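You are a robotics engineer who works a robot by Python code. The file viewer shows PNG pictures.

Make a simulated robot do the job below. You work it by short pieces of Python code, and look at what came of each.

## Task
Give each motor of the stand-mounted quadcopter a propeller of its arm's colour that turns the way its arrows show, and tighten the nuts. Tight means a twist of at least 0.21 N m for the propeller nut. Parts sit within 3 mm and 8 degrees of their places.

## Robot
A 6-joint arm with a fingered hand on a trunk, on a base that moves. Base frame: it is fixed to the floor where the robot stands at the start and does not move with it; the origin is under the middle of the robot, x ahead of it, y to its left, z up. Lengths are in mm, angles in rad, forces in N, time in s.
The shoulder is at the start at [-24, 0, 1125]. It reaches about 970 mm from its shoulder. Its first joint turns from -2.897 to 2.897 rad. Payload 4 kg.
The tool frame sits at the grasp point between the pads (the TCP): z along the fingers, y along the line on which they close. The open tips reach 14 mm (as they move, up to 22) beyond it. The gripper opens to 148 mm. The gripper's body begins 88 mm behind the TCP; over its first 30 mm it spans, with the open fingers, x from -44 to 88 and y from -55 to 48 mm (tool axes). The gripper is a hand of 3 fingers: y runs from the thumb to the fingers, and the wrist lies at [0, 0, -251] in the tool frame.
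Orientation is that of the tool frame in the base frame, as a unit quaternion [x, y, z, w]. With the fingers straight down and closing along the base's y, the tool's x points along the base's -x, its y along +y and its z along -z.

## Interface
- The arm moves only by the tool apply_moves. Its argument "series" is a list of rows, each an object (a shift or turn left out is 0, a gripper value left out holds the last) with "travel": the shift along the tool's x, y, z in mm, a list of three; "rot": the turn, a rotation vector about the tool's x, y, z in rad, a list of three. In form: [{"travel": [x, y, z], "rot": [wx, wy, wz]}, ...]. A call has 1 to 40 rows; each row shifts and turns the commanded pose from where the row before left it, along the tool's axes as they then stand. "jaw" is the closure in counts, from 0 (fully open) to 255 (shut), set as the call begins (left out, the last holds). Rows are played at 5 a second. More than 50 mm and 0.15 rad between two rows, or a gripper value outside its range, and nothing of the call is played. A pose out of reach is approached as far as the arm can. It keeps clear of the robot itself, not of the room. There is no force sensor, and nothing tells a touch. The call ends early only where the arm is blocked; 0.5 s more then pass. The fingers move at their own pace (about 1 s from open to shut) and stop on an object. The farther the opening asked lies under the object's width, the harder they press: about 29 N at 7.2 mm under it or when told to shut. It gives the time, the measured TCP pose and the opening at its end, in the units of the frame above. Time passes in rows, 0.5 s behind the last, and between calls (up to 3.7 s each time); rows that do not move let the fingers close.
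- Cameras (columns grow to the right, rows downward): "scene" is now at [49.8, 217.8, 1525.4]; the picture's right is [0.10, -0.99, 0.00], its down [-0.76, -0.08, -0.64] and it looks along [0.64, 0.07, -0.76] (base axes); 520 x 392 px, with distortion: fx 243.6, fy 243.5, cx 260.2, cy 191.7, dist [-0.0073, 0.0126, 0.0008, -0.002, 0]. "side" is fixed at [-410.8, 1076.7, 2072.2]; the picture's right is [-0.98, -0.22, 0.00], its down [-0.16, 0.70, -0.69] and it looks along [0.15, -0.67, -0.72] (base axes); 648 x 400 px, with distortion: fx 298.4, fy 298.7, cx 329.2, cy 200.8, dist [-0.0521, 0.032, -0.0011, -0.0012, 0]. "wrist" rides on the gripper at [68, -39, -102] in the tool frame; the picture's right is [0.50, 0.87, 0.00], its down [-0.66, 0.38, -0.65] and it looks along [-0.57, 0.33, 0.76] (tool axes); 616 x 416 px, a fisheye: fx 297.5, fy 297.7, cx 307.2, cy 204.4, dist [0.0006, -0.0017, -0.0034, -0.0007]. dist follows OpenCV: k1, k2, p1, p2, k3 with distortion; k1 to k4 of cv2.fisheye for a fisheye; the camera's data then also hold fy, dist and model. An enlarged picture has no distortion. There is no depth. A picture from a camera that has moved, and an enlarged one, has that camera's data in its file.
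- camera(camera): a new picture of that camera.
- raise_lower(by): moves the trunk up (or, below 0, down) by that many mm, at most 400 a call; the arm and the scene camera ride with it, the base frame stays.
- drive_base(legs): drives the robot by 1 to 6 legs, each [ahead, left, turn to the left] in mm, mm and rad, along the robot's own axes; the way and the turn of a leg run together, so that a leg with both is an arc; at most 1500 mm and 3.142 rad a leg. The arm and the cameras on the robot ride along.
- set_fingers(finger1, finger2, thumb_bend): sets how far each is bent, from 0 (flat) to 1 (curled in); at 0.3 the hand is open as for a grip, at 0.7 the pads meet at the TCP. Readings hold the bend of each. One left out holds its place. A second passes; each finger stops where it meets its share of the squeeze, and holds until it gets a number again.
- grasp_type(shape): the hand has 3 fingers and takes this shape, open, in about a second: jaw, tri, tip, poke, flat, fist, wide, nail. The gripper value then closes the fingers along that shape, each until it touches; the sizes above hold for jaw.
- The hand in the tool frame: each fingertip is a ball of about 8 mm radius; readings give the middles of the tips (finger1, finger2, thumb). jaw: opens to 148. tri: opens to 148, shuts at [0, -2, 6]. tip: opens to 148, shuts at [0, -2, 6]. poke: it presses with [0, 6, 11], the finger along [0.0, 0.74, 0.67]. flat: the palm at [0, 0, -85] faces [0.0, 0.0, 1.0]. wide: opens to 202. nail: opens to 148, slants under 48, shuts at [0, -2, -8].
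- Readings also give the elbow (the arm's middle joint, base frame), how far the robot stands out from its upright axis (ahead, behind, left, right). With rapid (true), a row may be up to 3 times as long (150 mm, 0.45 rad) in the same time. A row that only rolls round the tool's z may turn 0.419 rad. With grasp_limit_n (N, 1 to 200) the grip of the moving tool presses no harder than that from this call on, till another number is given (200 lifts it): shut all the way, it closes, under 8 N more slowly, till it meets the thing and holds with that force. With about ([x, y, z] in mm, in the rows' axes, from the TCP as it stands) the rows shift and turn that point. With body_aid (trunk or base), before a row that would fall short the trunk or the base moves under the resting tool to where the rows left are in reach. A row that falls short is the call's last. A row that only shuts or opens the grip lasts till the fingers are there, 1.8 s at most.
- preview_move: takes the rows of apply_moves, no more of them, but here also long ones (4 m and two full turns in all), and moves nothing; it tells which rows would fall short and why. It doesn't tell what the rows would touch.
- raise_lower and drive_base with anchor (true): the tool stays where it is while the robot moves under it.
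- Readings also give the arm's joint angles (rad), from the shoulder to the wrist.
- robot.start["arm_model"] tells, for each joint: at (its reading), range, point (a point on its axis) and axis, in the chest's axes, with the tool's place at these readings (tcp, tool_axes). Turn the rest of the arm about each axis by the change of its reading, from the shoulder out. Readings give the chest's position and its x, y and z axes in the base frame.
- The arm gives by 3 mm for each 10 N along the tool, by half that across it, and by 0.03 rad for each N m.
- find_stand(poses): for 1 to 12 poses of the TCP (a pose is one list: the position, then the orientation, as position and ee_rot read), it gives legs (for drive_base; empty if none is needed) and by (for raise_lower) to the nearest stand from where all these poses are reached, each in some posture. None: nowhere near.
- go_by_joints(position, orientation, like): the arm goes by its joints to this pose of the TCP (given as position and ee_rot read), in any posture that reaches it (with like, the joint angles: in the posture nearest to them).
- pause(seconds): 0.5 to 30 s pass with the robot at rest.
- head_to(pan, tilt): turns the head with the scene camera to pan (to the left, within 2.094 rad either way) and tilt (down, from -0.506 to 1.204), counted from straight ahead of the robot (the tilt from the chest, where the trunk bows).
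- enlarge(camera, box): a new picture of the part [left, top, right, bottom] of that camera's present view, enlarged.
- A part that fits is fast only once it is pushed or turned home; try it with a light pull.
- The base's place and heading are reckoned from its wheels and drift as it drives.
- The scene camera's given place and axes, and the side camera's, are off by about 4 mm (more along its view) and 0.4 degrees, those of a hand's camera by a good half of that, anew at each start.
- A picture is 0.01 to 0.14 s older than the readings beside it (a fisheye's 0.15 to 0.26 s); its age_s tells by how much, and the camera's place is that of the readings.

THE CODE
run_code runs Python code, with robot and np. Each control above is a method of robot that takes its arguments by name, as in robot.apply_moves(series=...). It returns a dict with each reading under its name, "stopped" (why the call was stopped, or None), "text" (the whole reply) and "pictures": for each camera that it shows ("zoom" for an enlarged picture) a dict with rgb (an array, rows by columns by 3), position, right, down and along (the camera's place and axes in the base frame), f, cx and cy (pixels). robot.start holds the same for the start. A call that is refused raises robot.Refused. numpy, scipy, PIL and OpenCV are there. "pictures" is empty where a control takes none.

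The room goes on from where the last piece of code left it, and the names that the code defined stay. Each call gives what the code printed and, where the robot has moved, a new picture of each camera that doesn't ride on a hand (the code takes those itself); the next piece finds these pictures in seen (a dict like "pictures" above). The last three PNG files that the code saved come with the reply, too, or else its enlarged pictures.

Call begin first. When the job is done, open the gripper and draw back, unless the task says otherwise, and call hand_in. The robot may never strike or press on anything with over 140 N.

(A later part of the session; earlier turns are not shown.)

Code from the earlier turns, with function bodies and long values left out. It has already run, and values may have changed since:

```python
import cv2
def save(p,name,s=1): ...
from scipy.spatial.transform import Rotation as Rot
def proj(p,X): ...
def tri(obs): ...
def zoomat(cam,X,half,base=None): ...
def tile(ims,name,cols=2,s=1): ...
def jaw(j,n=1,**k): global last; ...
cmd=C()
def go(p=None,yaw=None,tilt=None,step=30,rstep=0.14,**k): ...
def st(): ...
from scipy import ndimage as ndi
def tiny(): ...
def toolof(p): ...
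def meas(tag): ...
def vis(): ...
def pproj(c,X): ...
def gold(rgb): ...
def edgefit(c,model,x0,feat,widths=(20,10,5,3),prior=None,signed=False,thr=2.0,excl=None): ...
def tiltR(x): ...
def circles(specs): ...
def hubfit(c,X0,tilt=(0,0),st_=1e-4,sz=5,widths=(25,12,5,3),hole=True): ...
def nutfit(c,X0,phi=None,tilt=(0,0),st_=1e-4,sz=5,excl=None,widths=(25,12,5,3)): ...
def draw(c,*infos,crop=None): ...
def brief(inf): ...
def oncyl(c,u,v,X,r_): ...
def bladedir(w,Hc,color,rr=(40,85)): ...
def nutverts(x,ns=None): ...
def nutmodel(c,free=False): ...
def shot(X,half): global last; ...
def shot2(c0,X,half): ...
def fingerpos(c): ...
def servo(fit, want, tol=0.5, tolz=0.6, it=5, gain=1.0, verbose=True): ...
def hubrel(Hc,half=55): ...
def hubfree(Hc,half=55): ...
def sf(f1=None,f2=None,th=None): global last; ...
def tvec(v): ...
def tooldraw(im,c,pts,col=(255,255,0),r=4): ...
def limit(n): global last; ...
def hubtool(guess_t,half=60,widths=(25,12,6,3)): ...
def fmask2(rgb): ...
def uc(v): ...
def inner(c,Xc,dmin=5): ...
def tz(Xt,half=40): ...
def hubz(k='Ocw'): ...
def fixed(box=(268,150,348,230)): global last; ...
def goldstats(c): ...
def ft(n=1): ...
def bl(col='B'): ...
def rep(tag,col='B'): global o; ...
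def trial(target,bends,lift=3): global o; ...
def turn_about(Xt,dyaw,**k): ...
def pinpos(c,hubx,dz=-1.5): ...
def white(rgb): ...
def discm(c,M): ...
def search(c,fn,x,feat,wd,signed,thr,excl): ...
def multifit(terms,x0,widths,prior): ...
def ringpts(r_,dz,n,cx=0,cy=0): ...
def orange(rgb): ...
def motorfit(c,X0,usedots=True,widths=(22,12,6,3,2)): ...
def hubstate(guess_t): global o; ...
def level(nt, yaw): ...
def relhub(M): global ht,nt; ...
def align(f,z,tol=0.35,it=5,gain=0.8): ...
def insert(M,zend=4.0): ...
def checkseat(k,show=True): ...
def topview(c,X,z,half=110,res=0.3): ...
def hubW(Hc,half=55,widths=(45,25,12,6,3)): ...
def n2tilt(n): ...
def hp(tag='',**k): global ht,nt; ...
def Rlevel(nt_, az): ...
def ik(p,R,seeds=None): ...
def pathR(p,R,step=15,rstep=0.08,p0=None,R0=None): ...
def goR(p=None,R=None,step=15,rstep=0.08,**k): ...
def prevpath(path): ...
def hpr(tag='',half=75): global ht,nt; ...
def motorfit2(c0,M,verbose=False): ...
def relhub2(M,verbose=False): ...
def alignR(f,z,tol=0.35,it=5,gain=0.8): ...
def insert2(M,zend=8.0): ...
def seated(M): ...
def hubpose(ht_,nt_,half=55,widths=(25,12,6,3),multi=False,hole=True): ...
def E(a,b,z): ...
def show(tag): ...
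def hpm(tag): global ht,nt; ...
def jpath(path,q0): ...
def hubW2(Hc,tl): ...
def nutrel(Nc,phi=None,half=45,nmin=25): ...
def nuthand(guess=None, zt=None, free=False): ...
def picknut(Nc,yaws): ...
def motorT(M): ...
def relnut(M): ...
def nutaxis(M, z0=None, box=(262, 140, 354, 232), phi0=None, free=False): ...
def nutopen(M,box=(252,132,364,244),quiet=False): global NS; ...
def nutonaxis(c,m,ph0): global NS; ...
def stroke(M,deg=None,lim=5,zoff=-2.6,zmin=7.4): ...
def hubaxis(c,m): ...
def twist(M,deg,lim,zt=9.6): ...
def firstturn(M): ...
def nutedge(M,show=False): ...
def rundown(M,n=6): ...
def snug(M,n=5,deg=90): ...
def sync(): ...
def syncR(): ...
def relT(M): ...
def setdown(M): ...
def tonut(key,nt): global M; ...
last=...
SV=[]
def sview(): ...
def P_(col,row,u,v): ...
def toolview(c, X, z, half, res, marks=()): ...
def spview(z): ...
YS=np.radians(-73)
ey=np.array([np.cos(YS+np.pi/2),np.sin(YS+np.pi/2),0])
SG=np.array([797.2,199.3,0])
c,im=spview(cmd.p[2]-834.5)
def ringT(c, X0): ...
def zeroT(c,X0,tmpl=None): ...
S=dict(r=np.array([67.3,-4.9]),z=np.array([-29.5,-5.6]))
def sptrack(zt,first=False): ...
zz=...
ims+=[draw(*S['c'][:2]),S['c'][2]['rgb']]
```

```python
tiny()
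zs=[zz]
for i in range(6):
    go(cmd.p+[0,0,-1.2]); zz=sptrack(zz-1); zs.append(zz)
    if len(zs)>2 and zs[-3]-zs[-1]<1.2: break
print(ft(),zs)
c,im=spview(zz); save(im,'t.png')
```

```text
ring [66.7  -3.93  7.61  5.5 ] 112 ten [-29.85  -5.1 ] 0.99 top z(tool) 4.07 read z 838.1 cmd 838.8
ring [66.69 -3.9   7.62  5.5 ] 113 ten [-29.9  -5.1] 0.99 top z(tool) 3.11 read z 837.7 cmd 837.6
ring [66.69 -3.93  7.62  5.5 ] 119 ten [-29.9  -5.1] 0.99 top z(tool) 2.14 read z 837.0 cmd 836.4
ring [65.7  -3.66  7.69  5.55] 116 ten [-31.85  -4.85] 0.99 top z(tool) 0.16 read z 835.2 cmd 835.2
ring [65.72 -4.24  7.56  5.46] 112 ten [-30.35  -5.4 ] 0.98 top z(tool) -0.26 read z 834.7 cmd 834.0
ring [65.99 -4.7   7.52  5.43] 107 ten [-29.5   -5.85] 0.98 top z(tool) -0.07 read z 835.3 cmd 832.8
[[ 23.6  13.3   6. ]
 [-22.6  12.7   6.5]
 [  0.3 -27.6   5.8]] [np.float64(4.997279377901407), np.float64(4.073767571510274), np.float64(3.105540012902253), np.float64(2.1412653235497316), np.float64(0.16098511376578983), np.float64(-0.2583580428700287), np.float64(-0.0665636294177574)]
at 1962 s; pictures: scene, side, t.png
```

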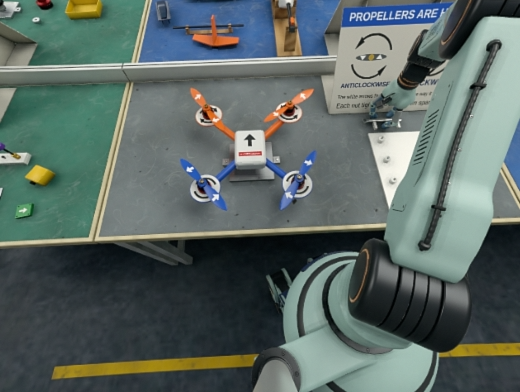

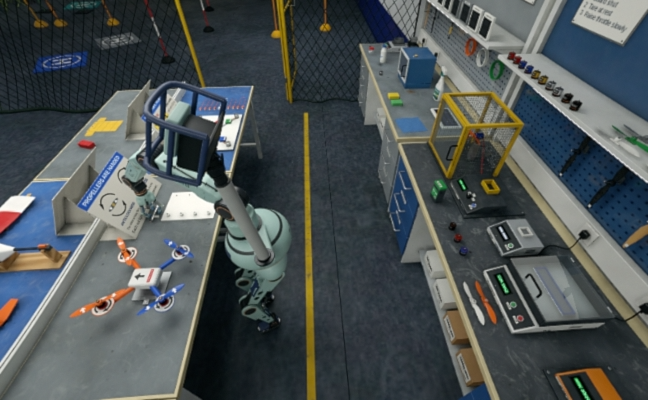

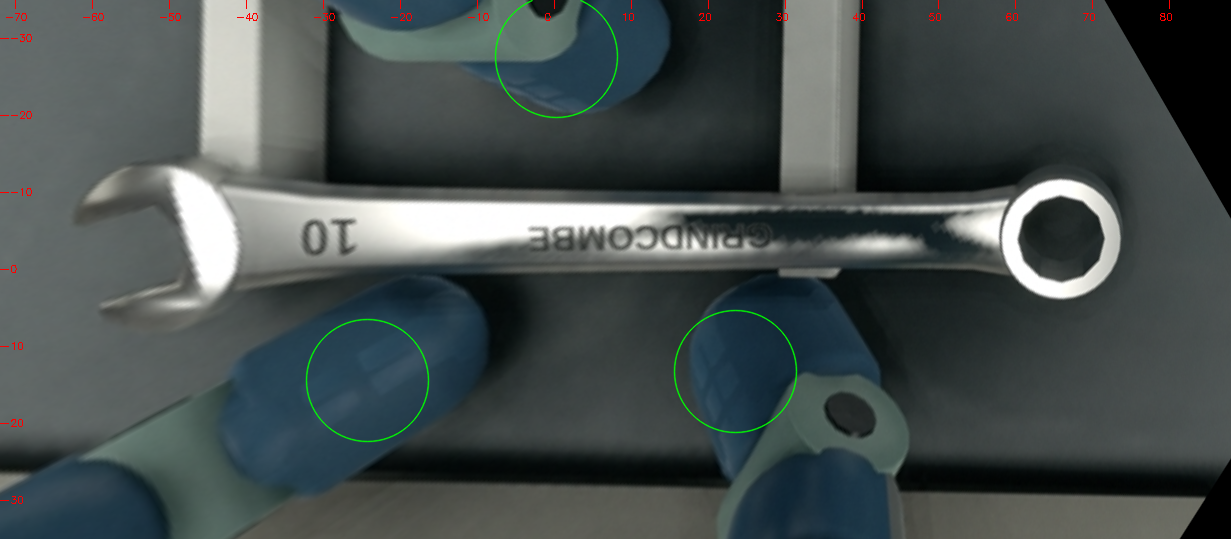

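```python
tiny()
go(cmd.p+[0,0,5.8]); zz=sptrack(4.0)
for i in range(3):
    if abs(zz-4.1)<0.5: break
    go(cmd.p+[0,0,0.8*(4.1-zz)]); zz=sptrack(4.1)
go(cmd.p-6*ey,step=1.5); S['r']=S['r']+[0,5.5]; S['z']=S['z']+[0,5.5]; zz=sptrack(zz)
go(cmd.p-9*ey,step=1.5); zz=sptrack(zz); print(ft())
c,im=spview(zz); save(im,'t.png')
```

```text
ring [66.51 -3.64  7.67  5.53] 116 ten [-30.65  -4.85] 0.99 top z(tool) 3.42 read z 839.2 cmd 838.6
ring [66.5  -4.05  7.59  5.48] 107 ten [-29.85  -5.2 ] 0.99 top z(tool) 4.41 read z 840.4 cmd 839.1
ring [66.8   0.84  7.62  5.5 ] 113 ten [-29.85  -2.3 ] 0.98 top z(tool) 4.33 read z 840.3 cmd 839.1
ring [67.32  1.85  7.44  5.05] 37 ten [-28.75  -2.95] 0.92 top z(tool) 4.82 read z 840.2 cmd 839.1
[[ 21.6  16.1   6.1]
 [-23.1  13.6   5.9]
 [  0.3 -27.6   5.8]]
at 1968 s; pictures: scene, side, t.png
```

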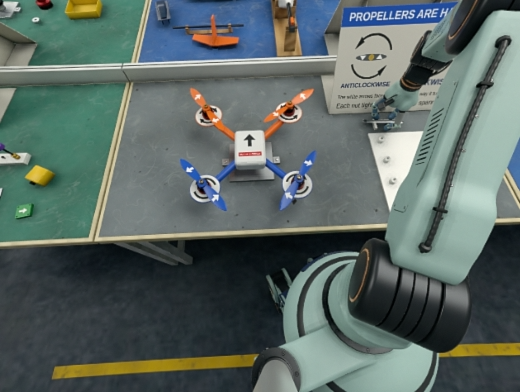

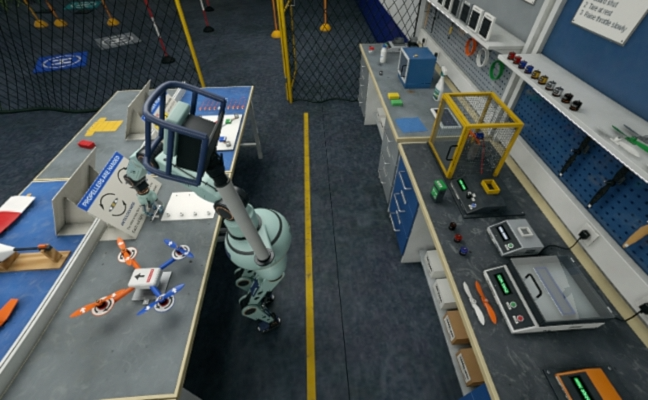

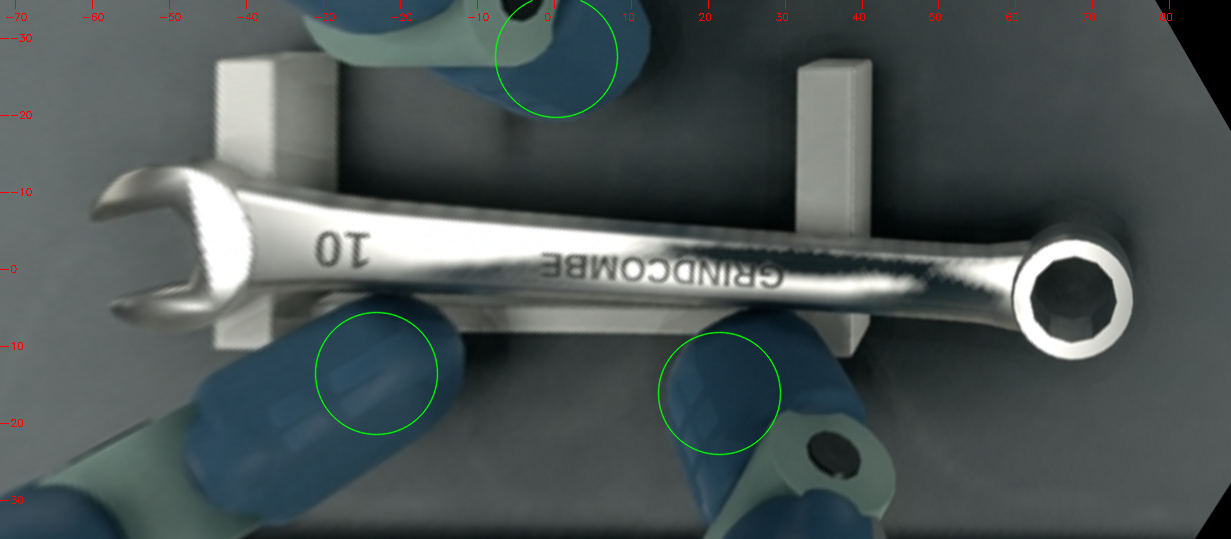

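```python
tiny()
st()
go(cmd.p+6*ey,step=2); robot.pause(seconds=0.5); st(); print(ft())
c,im=spview(4.3)
a=topview(c,np.array([790,200,0]),831,70,0.23); b=topview(SV[0]['all'],np.array([790,200,0]),831,70,0.23)
tile([im,np.hstack([b,a])],'t.png',1)
```

```text
p [791.9 197.9 840.1] yaw -1.274 err [ 4.86 -0.38  0.95] mrad [ -0.8  -4.4 -12.9] open 37.7 q6 -0.534 chest z 1129.9
p [794.2 200.9 839.8] yaw -1.274 err [1.43 0.87 0.65] mrad [ -2.4  -3.2 -12.9] open 37.3 q6 -0.524 chest z 1129.8
[[ 23.1  11.3   5.8]
 [-23.1  13.6   5.9]
 [  0.3 -27.6   5.8]]
at 1970 s; pictures: scene, side, t.png
```

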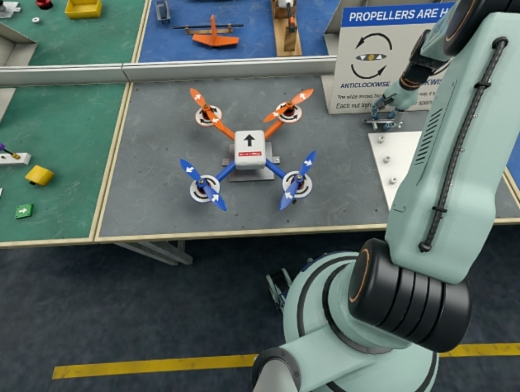

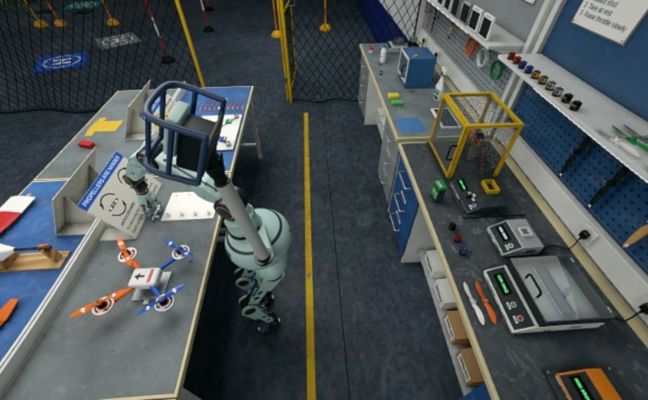

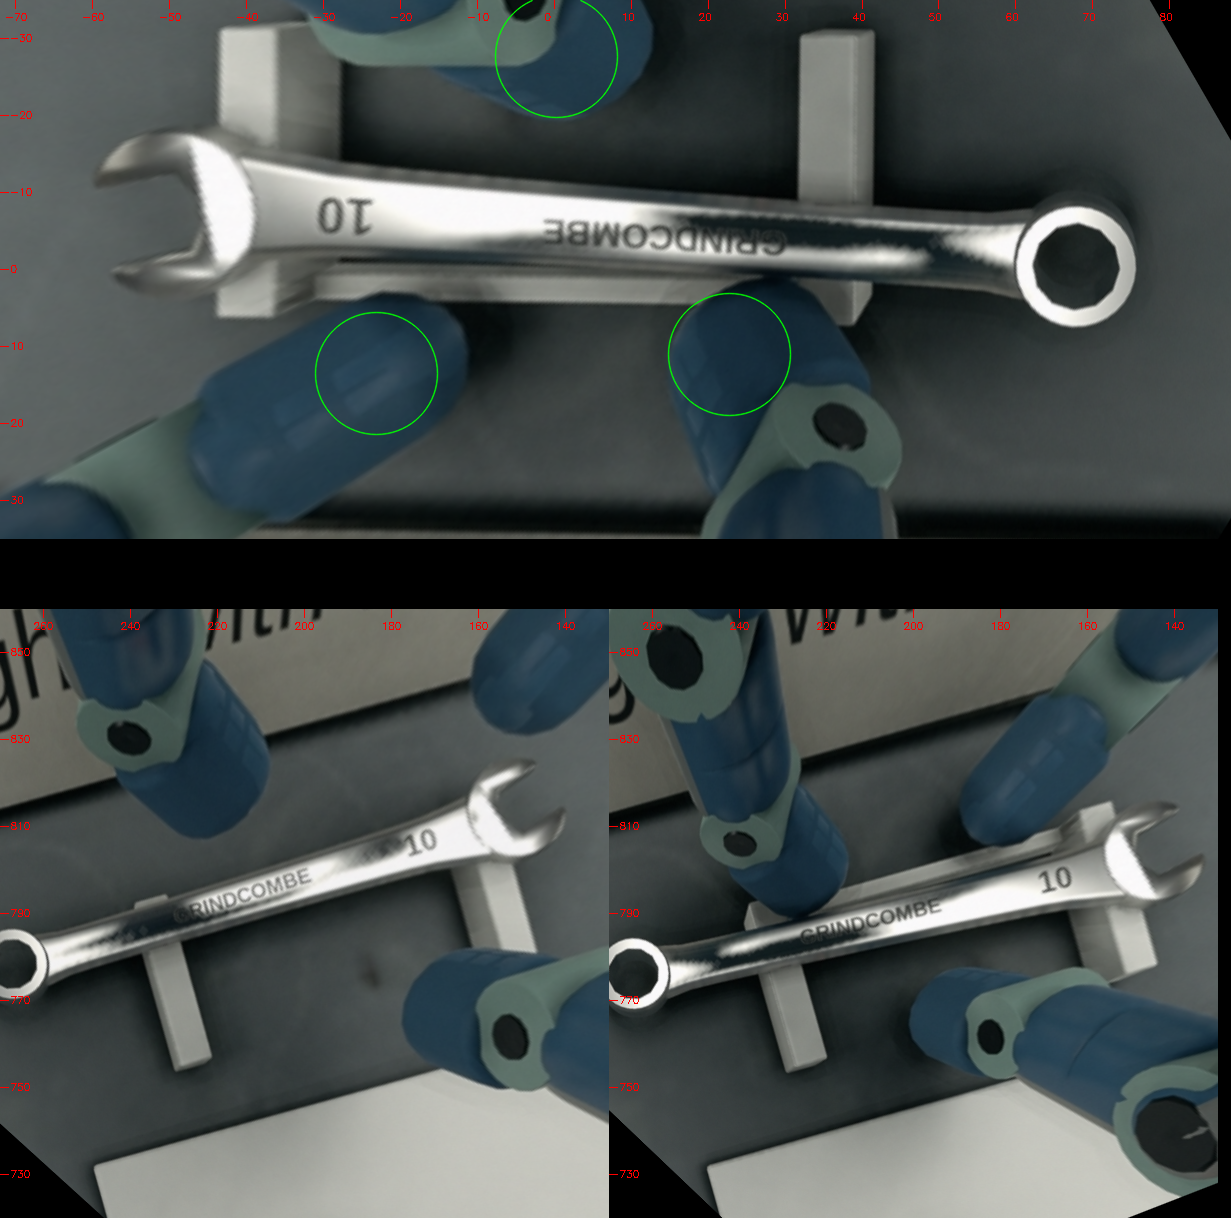

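```python
tiny()
ex=np.array([np.cos(YS+np.pi),np.sin(YS+np.pi),0])
go(cmd.p+1.8*ey-3*ex,step=2); robot.pause(seconds=0.5); ims=[]
for th in (0.62,0.64,0.66,0.67):
    sf(th=th); print(th,last['bend'],last['fingertips'],last['opening'])
    if th in (0.64,0.67): ims.append(spview(4.3)[1])
tile(ims,'t.png',1)
```

```text
0.62 [0.6, 0.6, 0.62] [[23.7, 12.4, 5.7], [-23.1, 13.6, 5.9], [0.6, -22.9, 5.9]] 27.7
0.64 [0.6, 0.6, 0.64] [[23.7, 12.4, 5.7], [-23.1, 13.6, 5.9], [-0.6, -18.7, 6.0]] 24.4
0.66 [0.6, 0.6, 0.66] [[23.7, 12.4, 5.7], [-23.1, 13.6, 5.9], [0.4, -15.1, 5.6]] 21.7
0.67 [0.6, 0.6, 0.67] [[23.7, 12.4, 5.7], [-23.1, 13.6, 5.9], [0.0, -14.0, 6.2]] 20.7
at 1976 s; pictures: scene, side, t.png
```

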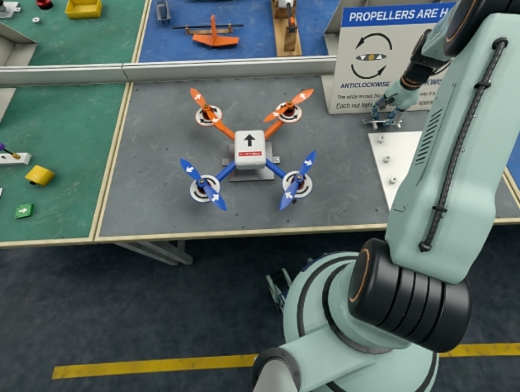

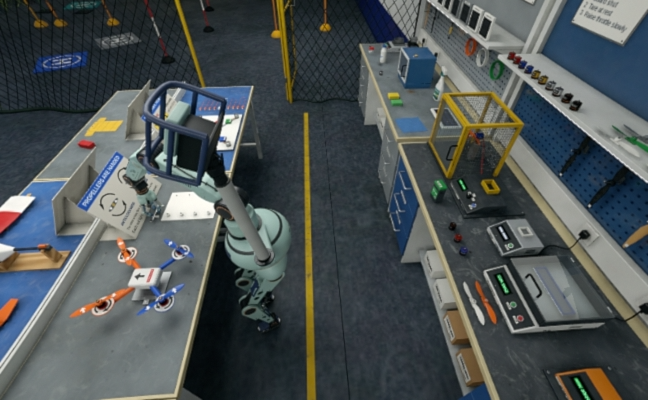

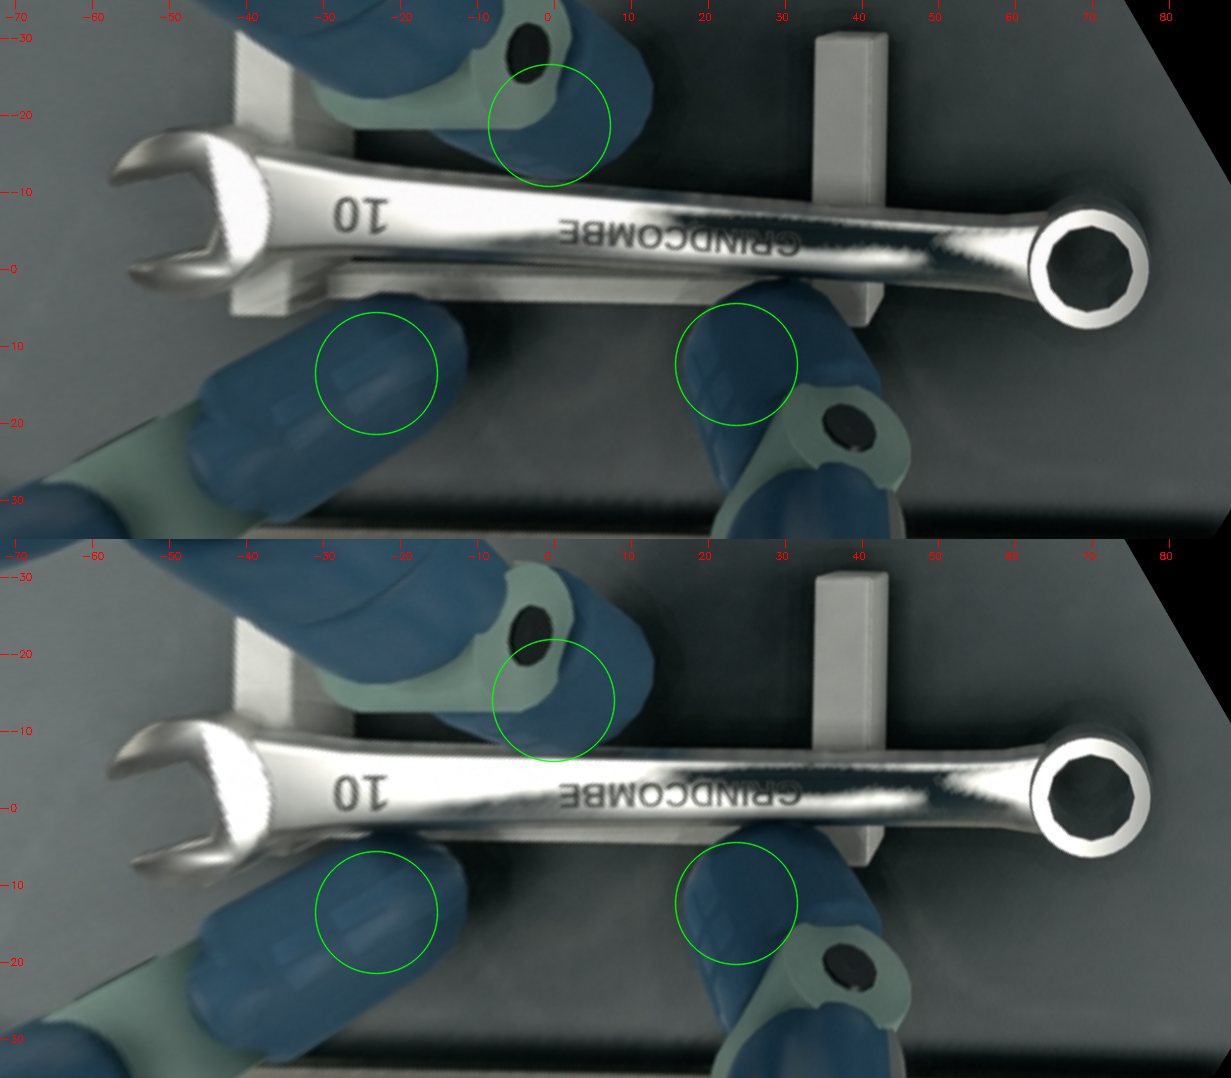

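```python
tiny()
S['r']=np.array([70,-1.3]); S['z']=np.array([-27,-2.0]); ims=[]
for th in (0.68,0.69,0.70):
    sf(th=th); print(th,last['bend'],last['fingertips'],last['opening']); zz=sptrack(4.3)
    if th>0.685: ims.append(spview(4.3)[1])
tile(ims,'t.png',1)
```

```text
0.68 [0.59, 0.59, 0.67] [[23.7, 12.4, 5.7], [-23.3, 14.8, 6.1], [0.6, -10.5, 4.1]] 18.8
ring [69.76 -1.85  7.48  5.3 ] 27 ten [-27.8  -0.3] 0.79 top z(tool) 3.27 read z 838.8 cmd 839.1
0.69 [0.59, 0.59, 0.69] [[25.3, 12.9, 6.2], [-22.8, 15.8, 5.8], [-0.8, -8.8, 5.5]] 18.0
ring [69.68 -1.25  7.52  5.53] 30 ten [-27.4   1.9] 0.63 top z(tool) 3.76 read z 840.4 cmd 839.1
0.7 [0.59, 0.59, 0.7] [[25.3, 12.9, 6.2], [-22.8, 16.5, 5.6], [-0.7, -8.2, 5.3]] 17.8
ring [69.71 -0.59  7.54  5.21] 24 ten [-27.1    3.05] 0.60 top z(tool) 4.03 read z 840.5 cmd 839.1
at 1982 s; pictures: scene, side, t.png
```

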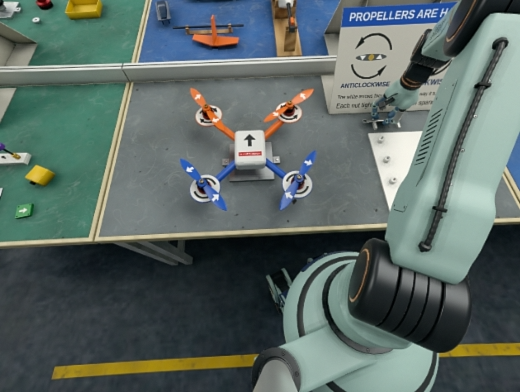

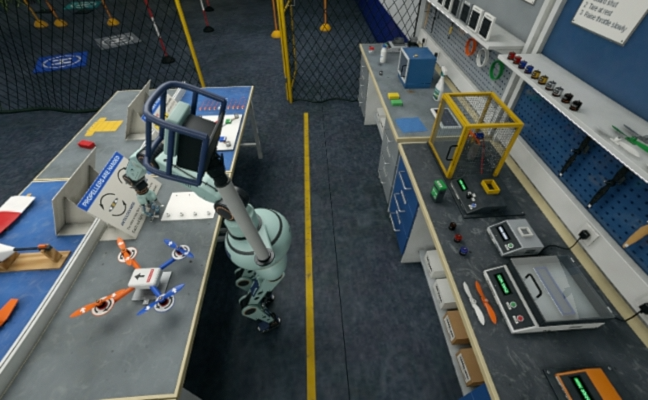

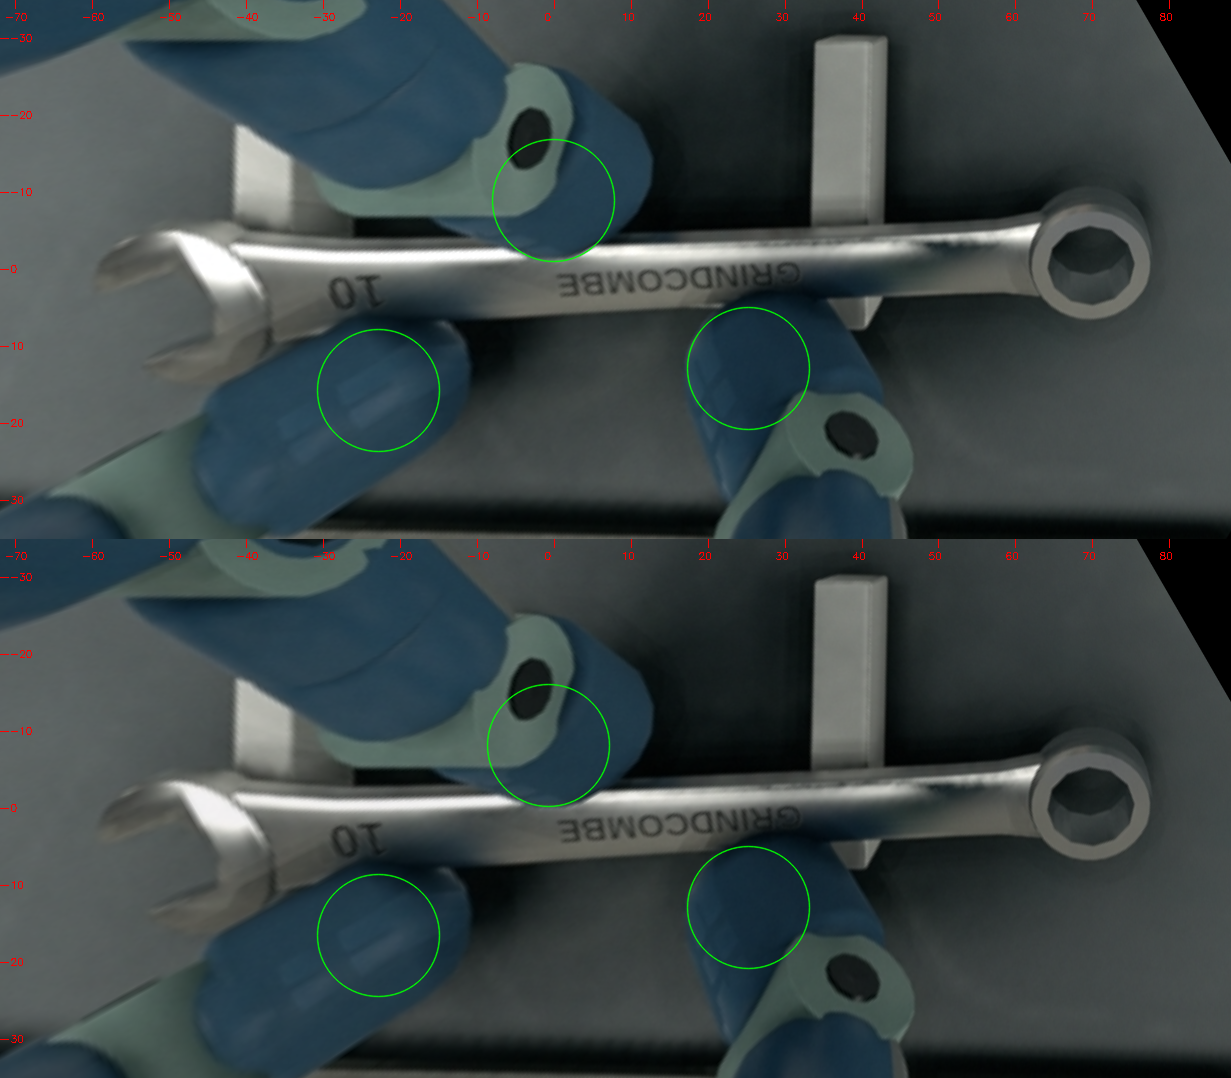

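```python
tiny()
def ringpose(c,X0,r0=(0,0),widths=(30,15,8,4,3),ph=0.0):
    p,R=c['tool']; th=np.linspace(0,2*np.pi,72,endpoint=False); E=np.c_[np.cos(th),np.sin(th),0*th]; T=np.c_[-np.sin(th),np.cos(th),0*th]
    a=np.arange(13)*np.pi/6; V=5.63*np.c_[np.cos(a),np.sin(a),0*a]; t=np.linspace(.2,.8,5)[:,None]
    P12=np.vstack([V[i]*(1-t)+V[i+1]*t for i in range(12)]); T12=np.repeat(np.diff(V,axis=0),5,0)
    PP=np.vstack([7.62*E,P12]); TT=np.vstack([T,T12])
    def mod(x0):
        def fn(x):
            Q=Rot.from_rotvec([x[3],x[4],0])*Rot.from_rotvec([0,0,x[5]]); return p+R.apply(x[:3]+Q.apply(PP)),R.apply(Q.apply(TT))
        return fn
    x0=np.r_[X0,r0,ph]; g=np.log(c['rgb'].astype(float).mean(2)+15)*100
    return edgefit(c,mod,x0,g,widths,prior=(x0,np.array([5,5,3,.5,.05,.5])),thr=1.5)
c=shot(cmd.p+cmd.R.apply([70,-1,4]),30); c2=shot2(c,c['tool'][0]+c['tool'][1].apply([-42,3,4]),45)
ims=[]
for r in (0.15,0.3):
    x,inf=ringpose(c,[69.7,-0.8,3.3],(r,0)); print(x[:3],np.degrees(x[3:]),inf['n'],inf['rms']); ims.append(draw(c,inf))
tile(ims+[c2['rgb'],zoomat('scene',cmd.p,28)['rgb']],'t.png',2)
```

```text
[69.72 -0.51  3.33] [11.18 -1.07 -3.55] 116 0.40468416858450124
[69.72 -0.51  3.35] [11.15 -1.07 -3.53] 117 0.40369957507279136
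at 1983 s; pictures: scene, side, t.png
```

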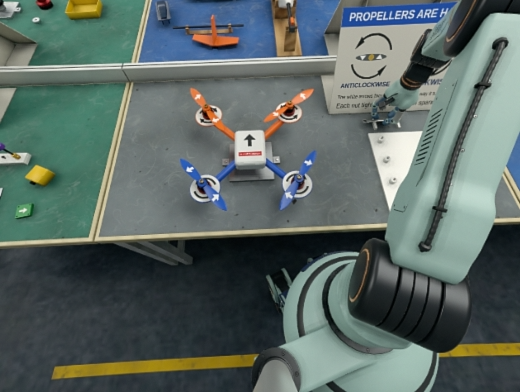

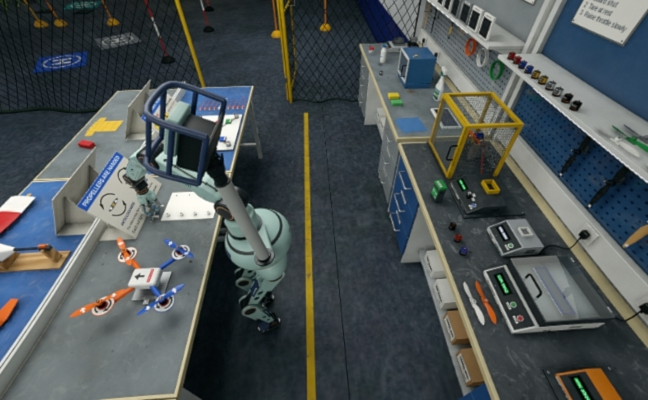

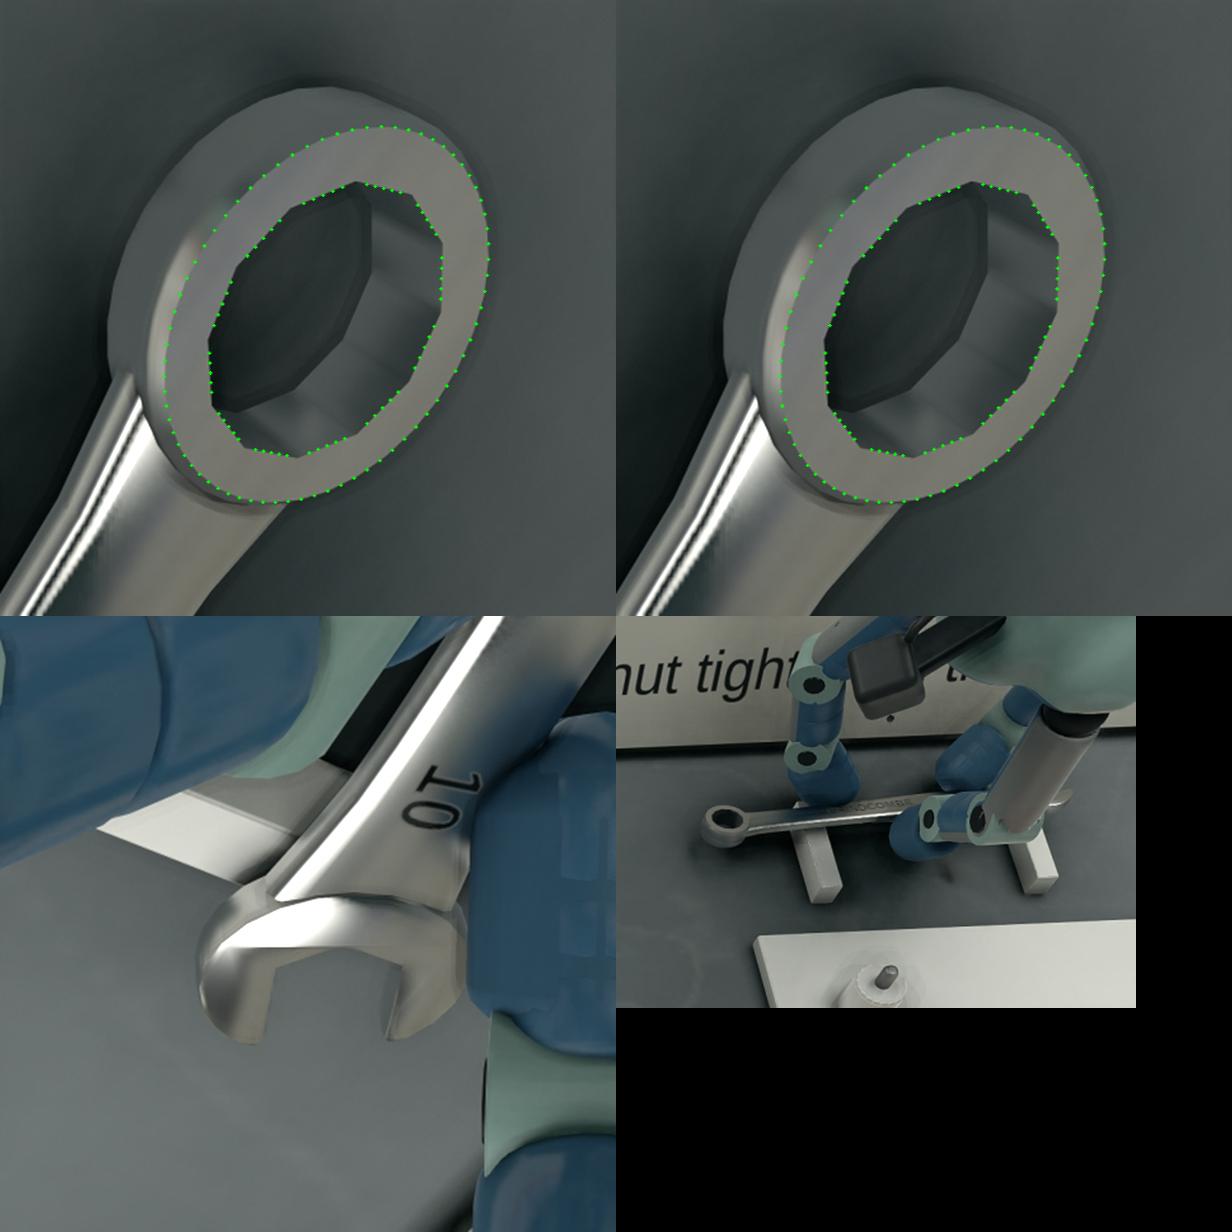

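```python
tiny()
S['x']=x.copy()
def rp(tag=''):
    x0=S['x']; c=shot(cmd.p+cmd.R.apply(x0[:3]+[0,0,1]),30); x,inf=ringpose(c,x0[:3],x0[3:5],ph=x0[5]); S['c']=c; S['inf']=inf
    if inf['n']>60: S['x']=x
    print(tag,'ring',x[:3],'roll,pitch,yaw',np.degrees(x[3:]),inf['n'],'| tips',np.array(last['fingertips']).ravel()); return x
go(cmd.p+[0,0,2],step=1); rp('2'); go(cmd.p+[0,0,2.5],step=1); rp('4.5')
for i in range(3): robot.pause(seconds=4); rp('wait')
c,im=spview(4.3); save(im,'t.png')
```

```text
2 ring [69.72 -0.51  3.35] roll,pitch,yaw [11.15 -1.07 -3.53] 0 | tips [ 26.3  13.4   7.5 -24.   14.6   5.5  -0.6  -8.5   5.9]
4.5 ring [73.42 -9.03  3.37] roll,pitch,yaw [ 77.71  -4.32 -63.06] 7 | tips [ 26.2  13.    7.  -24.   14.6   5.5  -0.5  -7.3   6.2]
wait ring [69.58 -3.23  4.64] roll,pitch,yaw [ 52.11 -12.43 -16.53] 16 | tips [ 26.2  13.    7.  -24.3  15.    7.3  -0.5  -7.3   6.2]
wait ring [70.36 -3.23  3.72] roll,pitch,yaw [46.56 -2.09 -3.67] 6 | tips [ 26.2  13.    7.  -24.3  15.    7.3  -0.5  -7.3   6.2]
wait ring [69.54 -2.48  3.52] roll,pitch,yaw [ 36.72 -16.89 -34.3 ] 8 | tips [ 26.2  13.    7.  -24.3  15.    7.3  -0.5  -7.3   6.2]
at 2000 s; pictures: scene, side, t.png
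```

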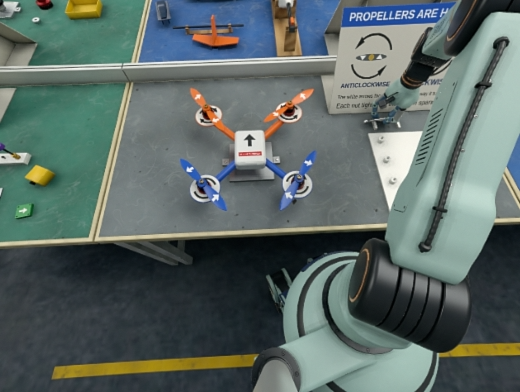

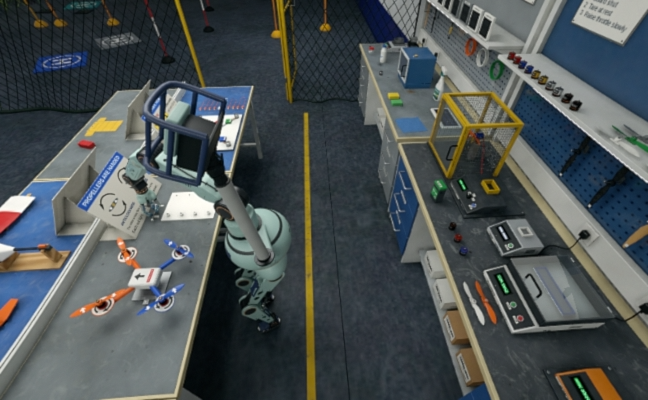

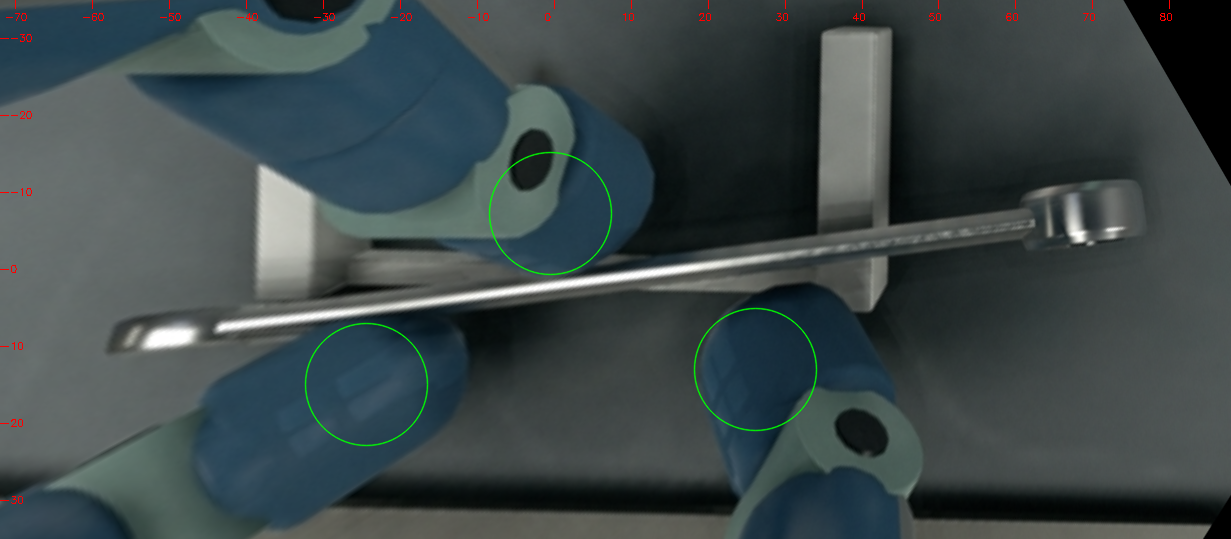

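```python
tiny()
st()
c=shot(cmd.p+cmd.R.apply([70,-6,5]),30); p,R=c['tool']; c2=shot2(c,p+R.apply([-42,6,6]),45); c3=shot2(c,p+R.apply([5,2,6]),75)
tile([c['rgb'],c2['rgb'],c3['rgb'],zoomat('scene',cmd.p,28)['rgb'],zoomat('side',cmd.p,22)['rgb']],'t.png',3,0.8)
```

```text
p [795.  196.6 842.4] yaw -1.274 err [-0.37 -1.09 -1.25] mrad [-2.8 -0.4 -2.9] open 17.9 q6 -0.534 chest z 1129.8
at 2001 s; pictures: scene, side, t.png
```

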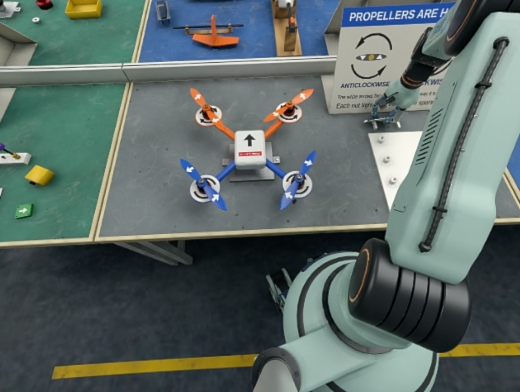

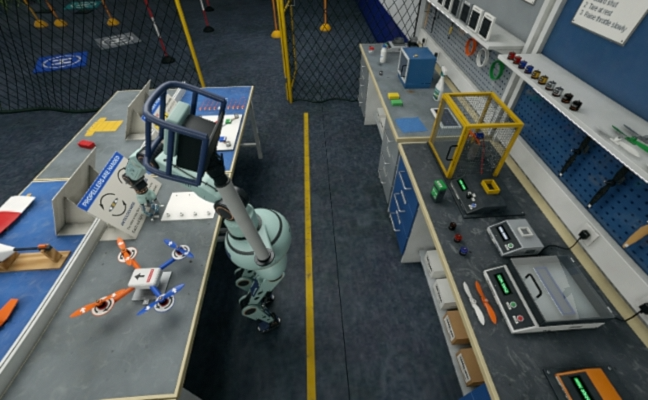

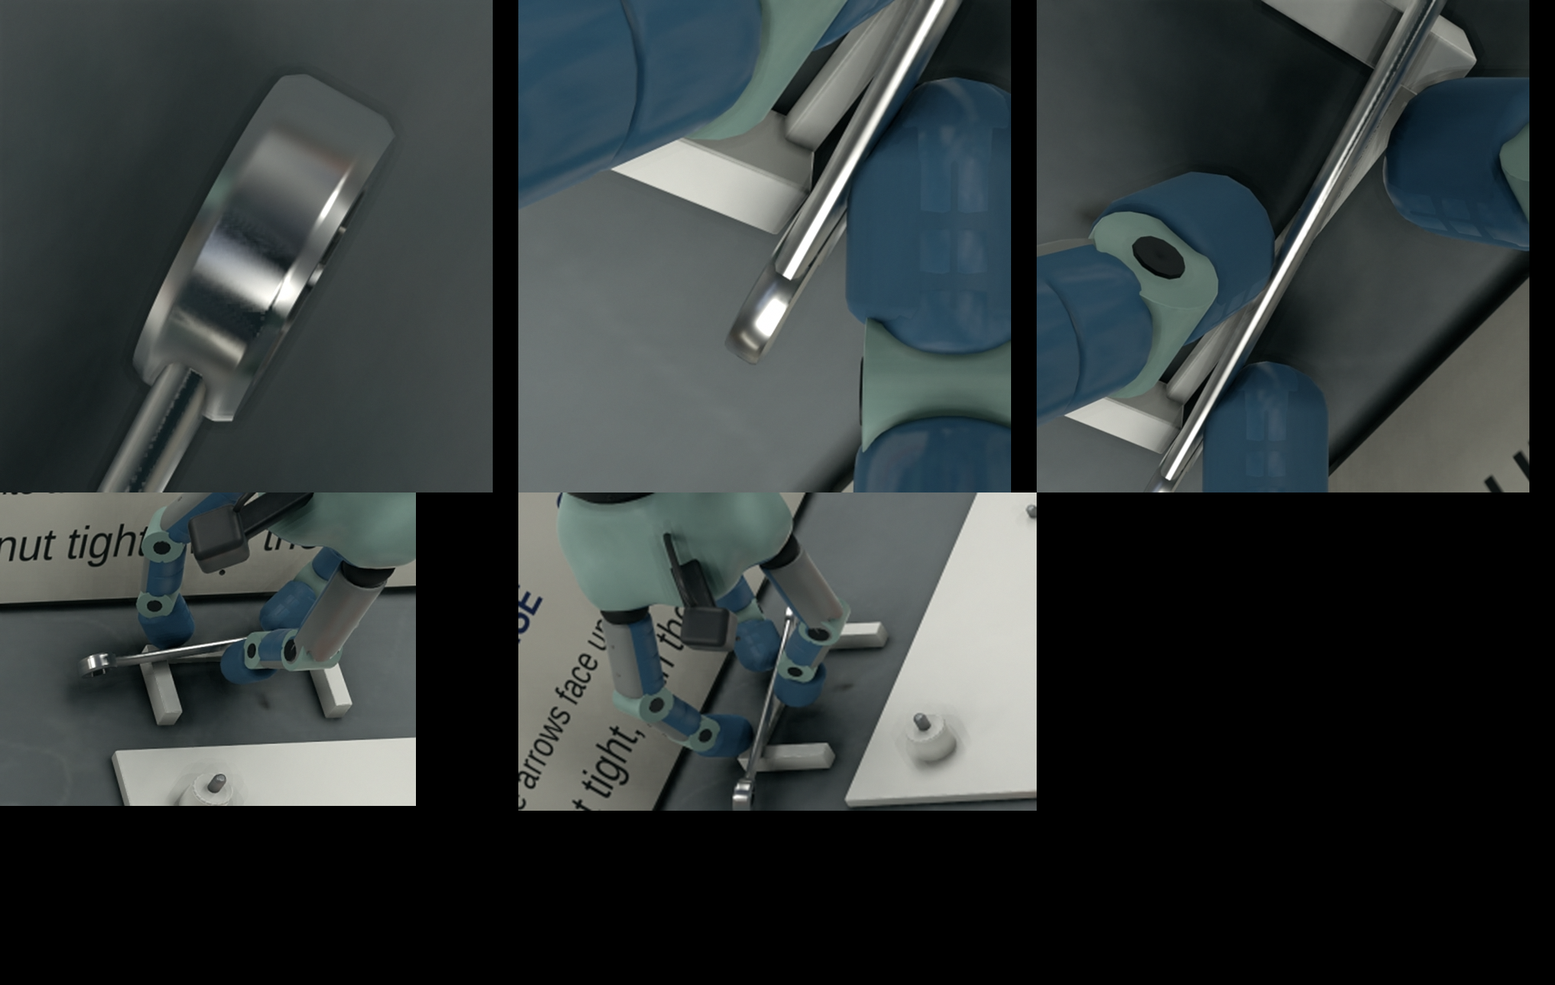

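```python
tiny()
ims=[]
go(cmd.p+[0,0,1.2]-2*ey,step=1); go(cmd.p-4*ey,step=1); st(); print(ft().ravel()); ims.append(spview(4.3)[1])
tile(ims,'t.png',1)
```

```text
p [790.1 197.2 845.5] yaw -1.274 err [0.46 1.27 0.65] mrad [-2.8 -0.4  1.5] open 17.9 q6 -0.546 chest z 1129.8
[ 28.1  10.6   7.1 -22.7  18.3   6.   -0.2  -6.6   4.1]
at 2003 s; pictures: scene, side, t.png
```

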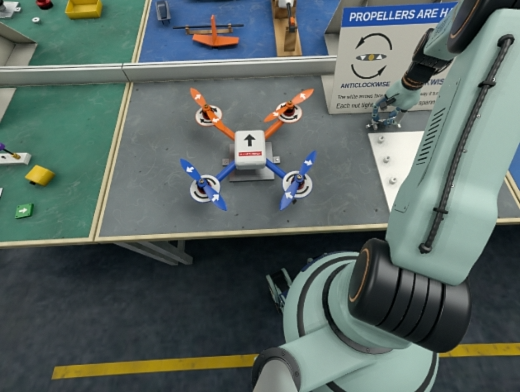

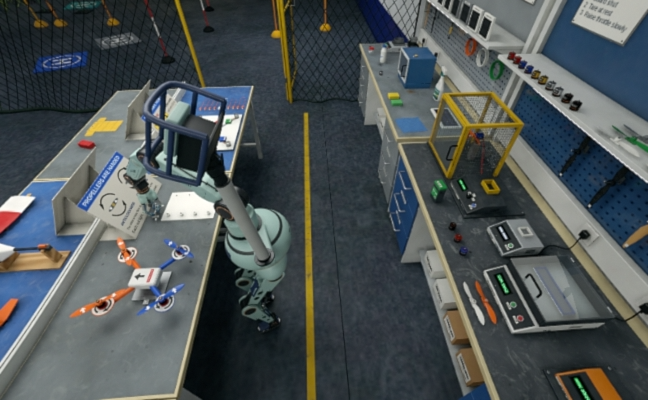

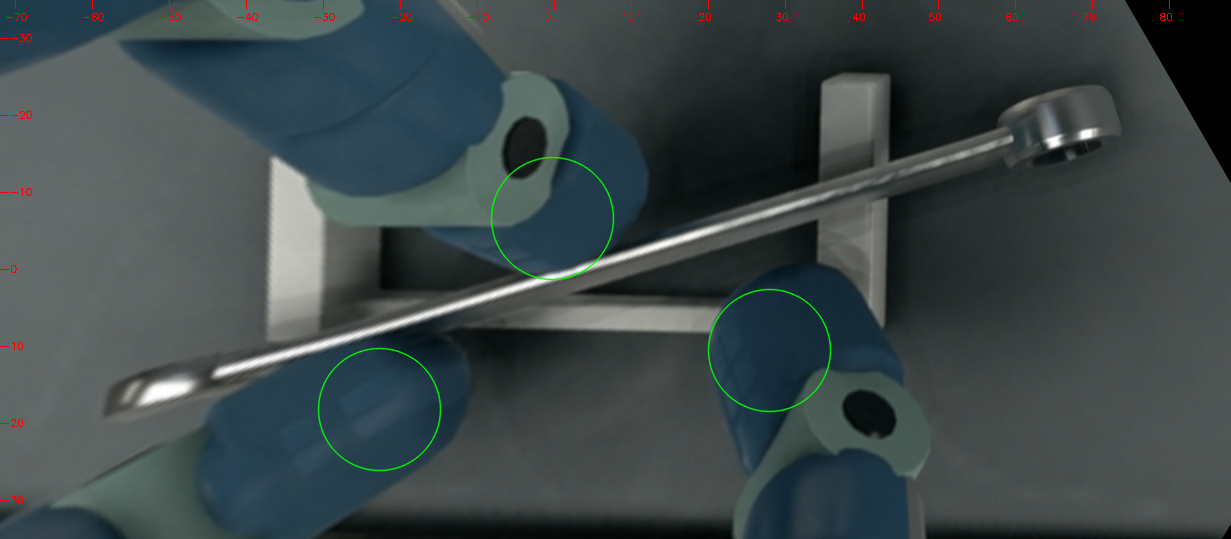

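```python
tiny()
ims=[]
go(cmd.p+7*ey,step=1); robot.pause(seconds=0.5); st(); print(last['bend'],ft().ravel()); ims.append(spview(4.3)[1])
for b in (0.61,0.62):
    sf(f1=b,f2=b); print(last['bend'],ft().ravel(),last['opening'])
ims.append(spview(4.3)[1])
tile(ims,'t.png',1)
```

```text
p [796.2 197.8 844. ] yaw -1.274 err [-0.13 -0.18 -0.85] mrad [-1.6  1.2 -2.9] open 18.7 q6 -0.536 chest z 1129.8
[0.59, 0.59, 0.67] [ 27.3   9.7   7.2 -24.2  15.    6.2  -0.3  -8.7   2.9]
[0.61, 0.61, 0.71] [ 21.9  12.4   6.2 -21.7  13.2   5.2   0.2  -7.3   5.1] 13.9
[0.62, 0.6, 0.72] [ 19.4  12.7   5.8 -23.1  14.9   5.1  -0.4  -1.2   2.7] 9.4
at 2009 s; pictures: scene, side, t.png
```

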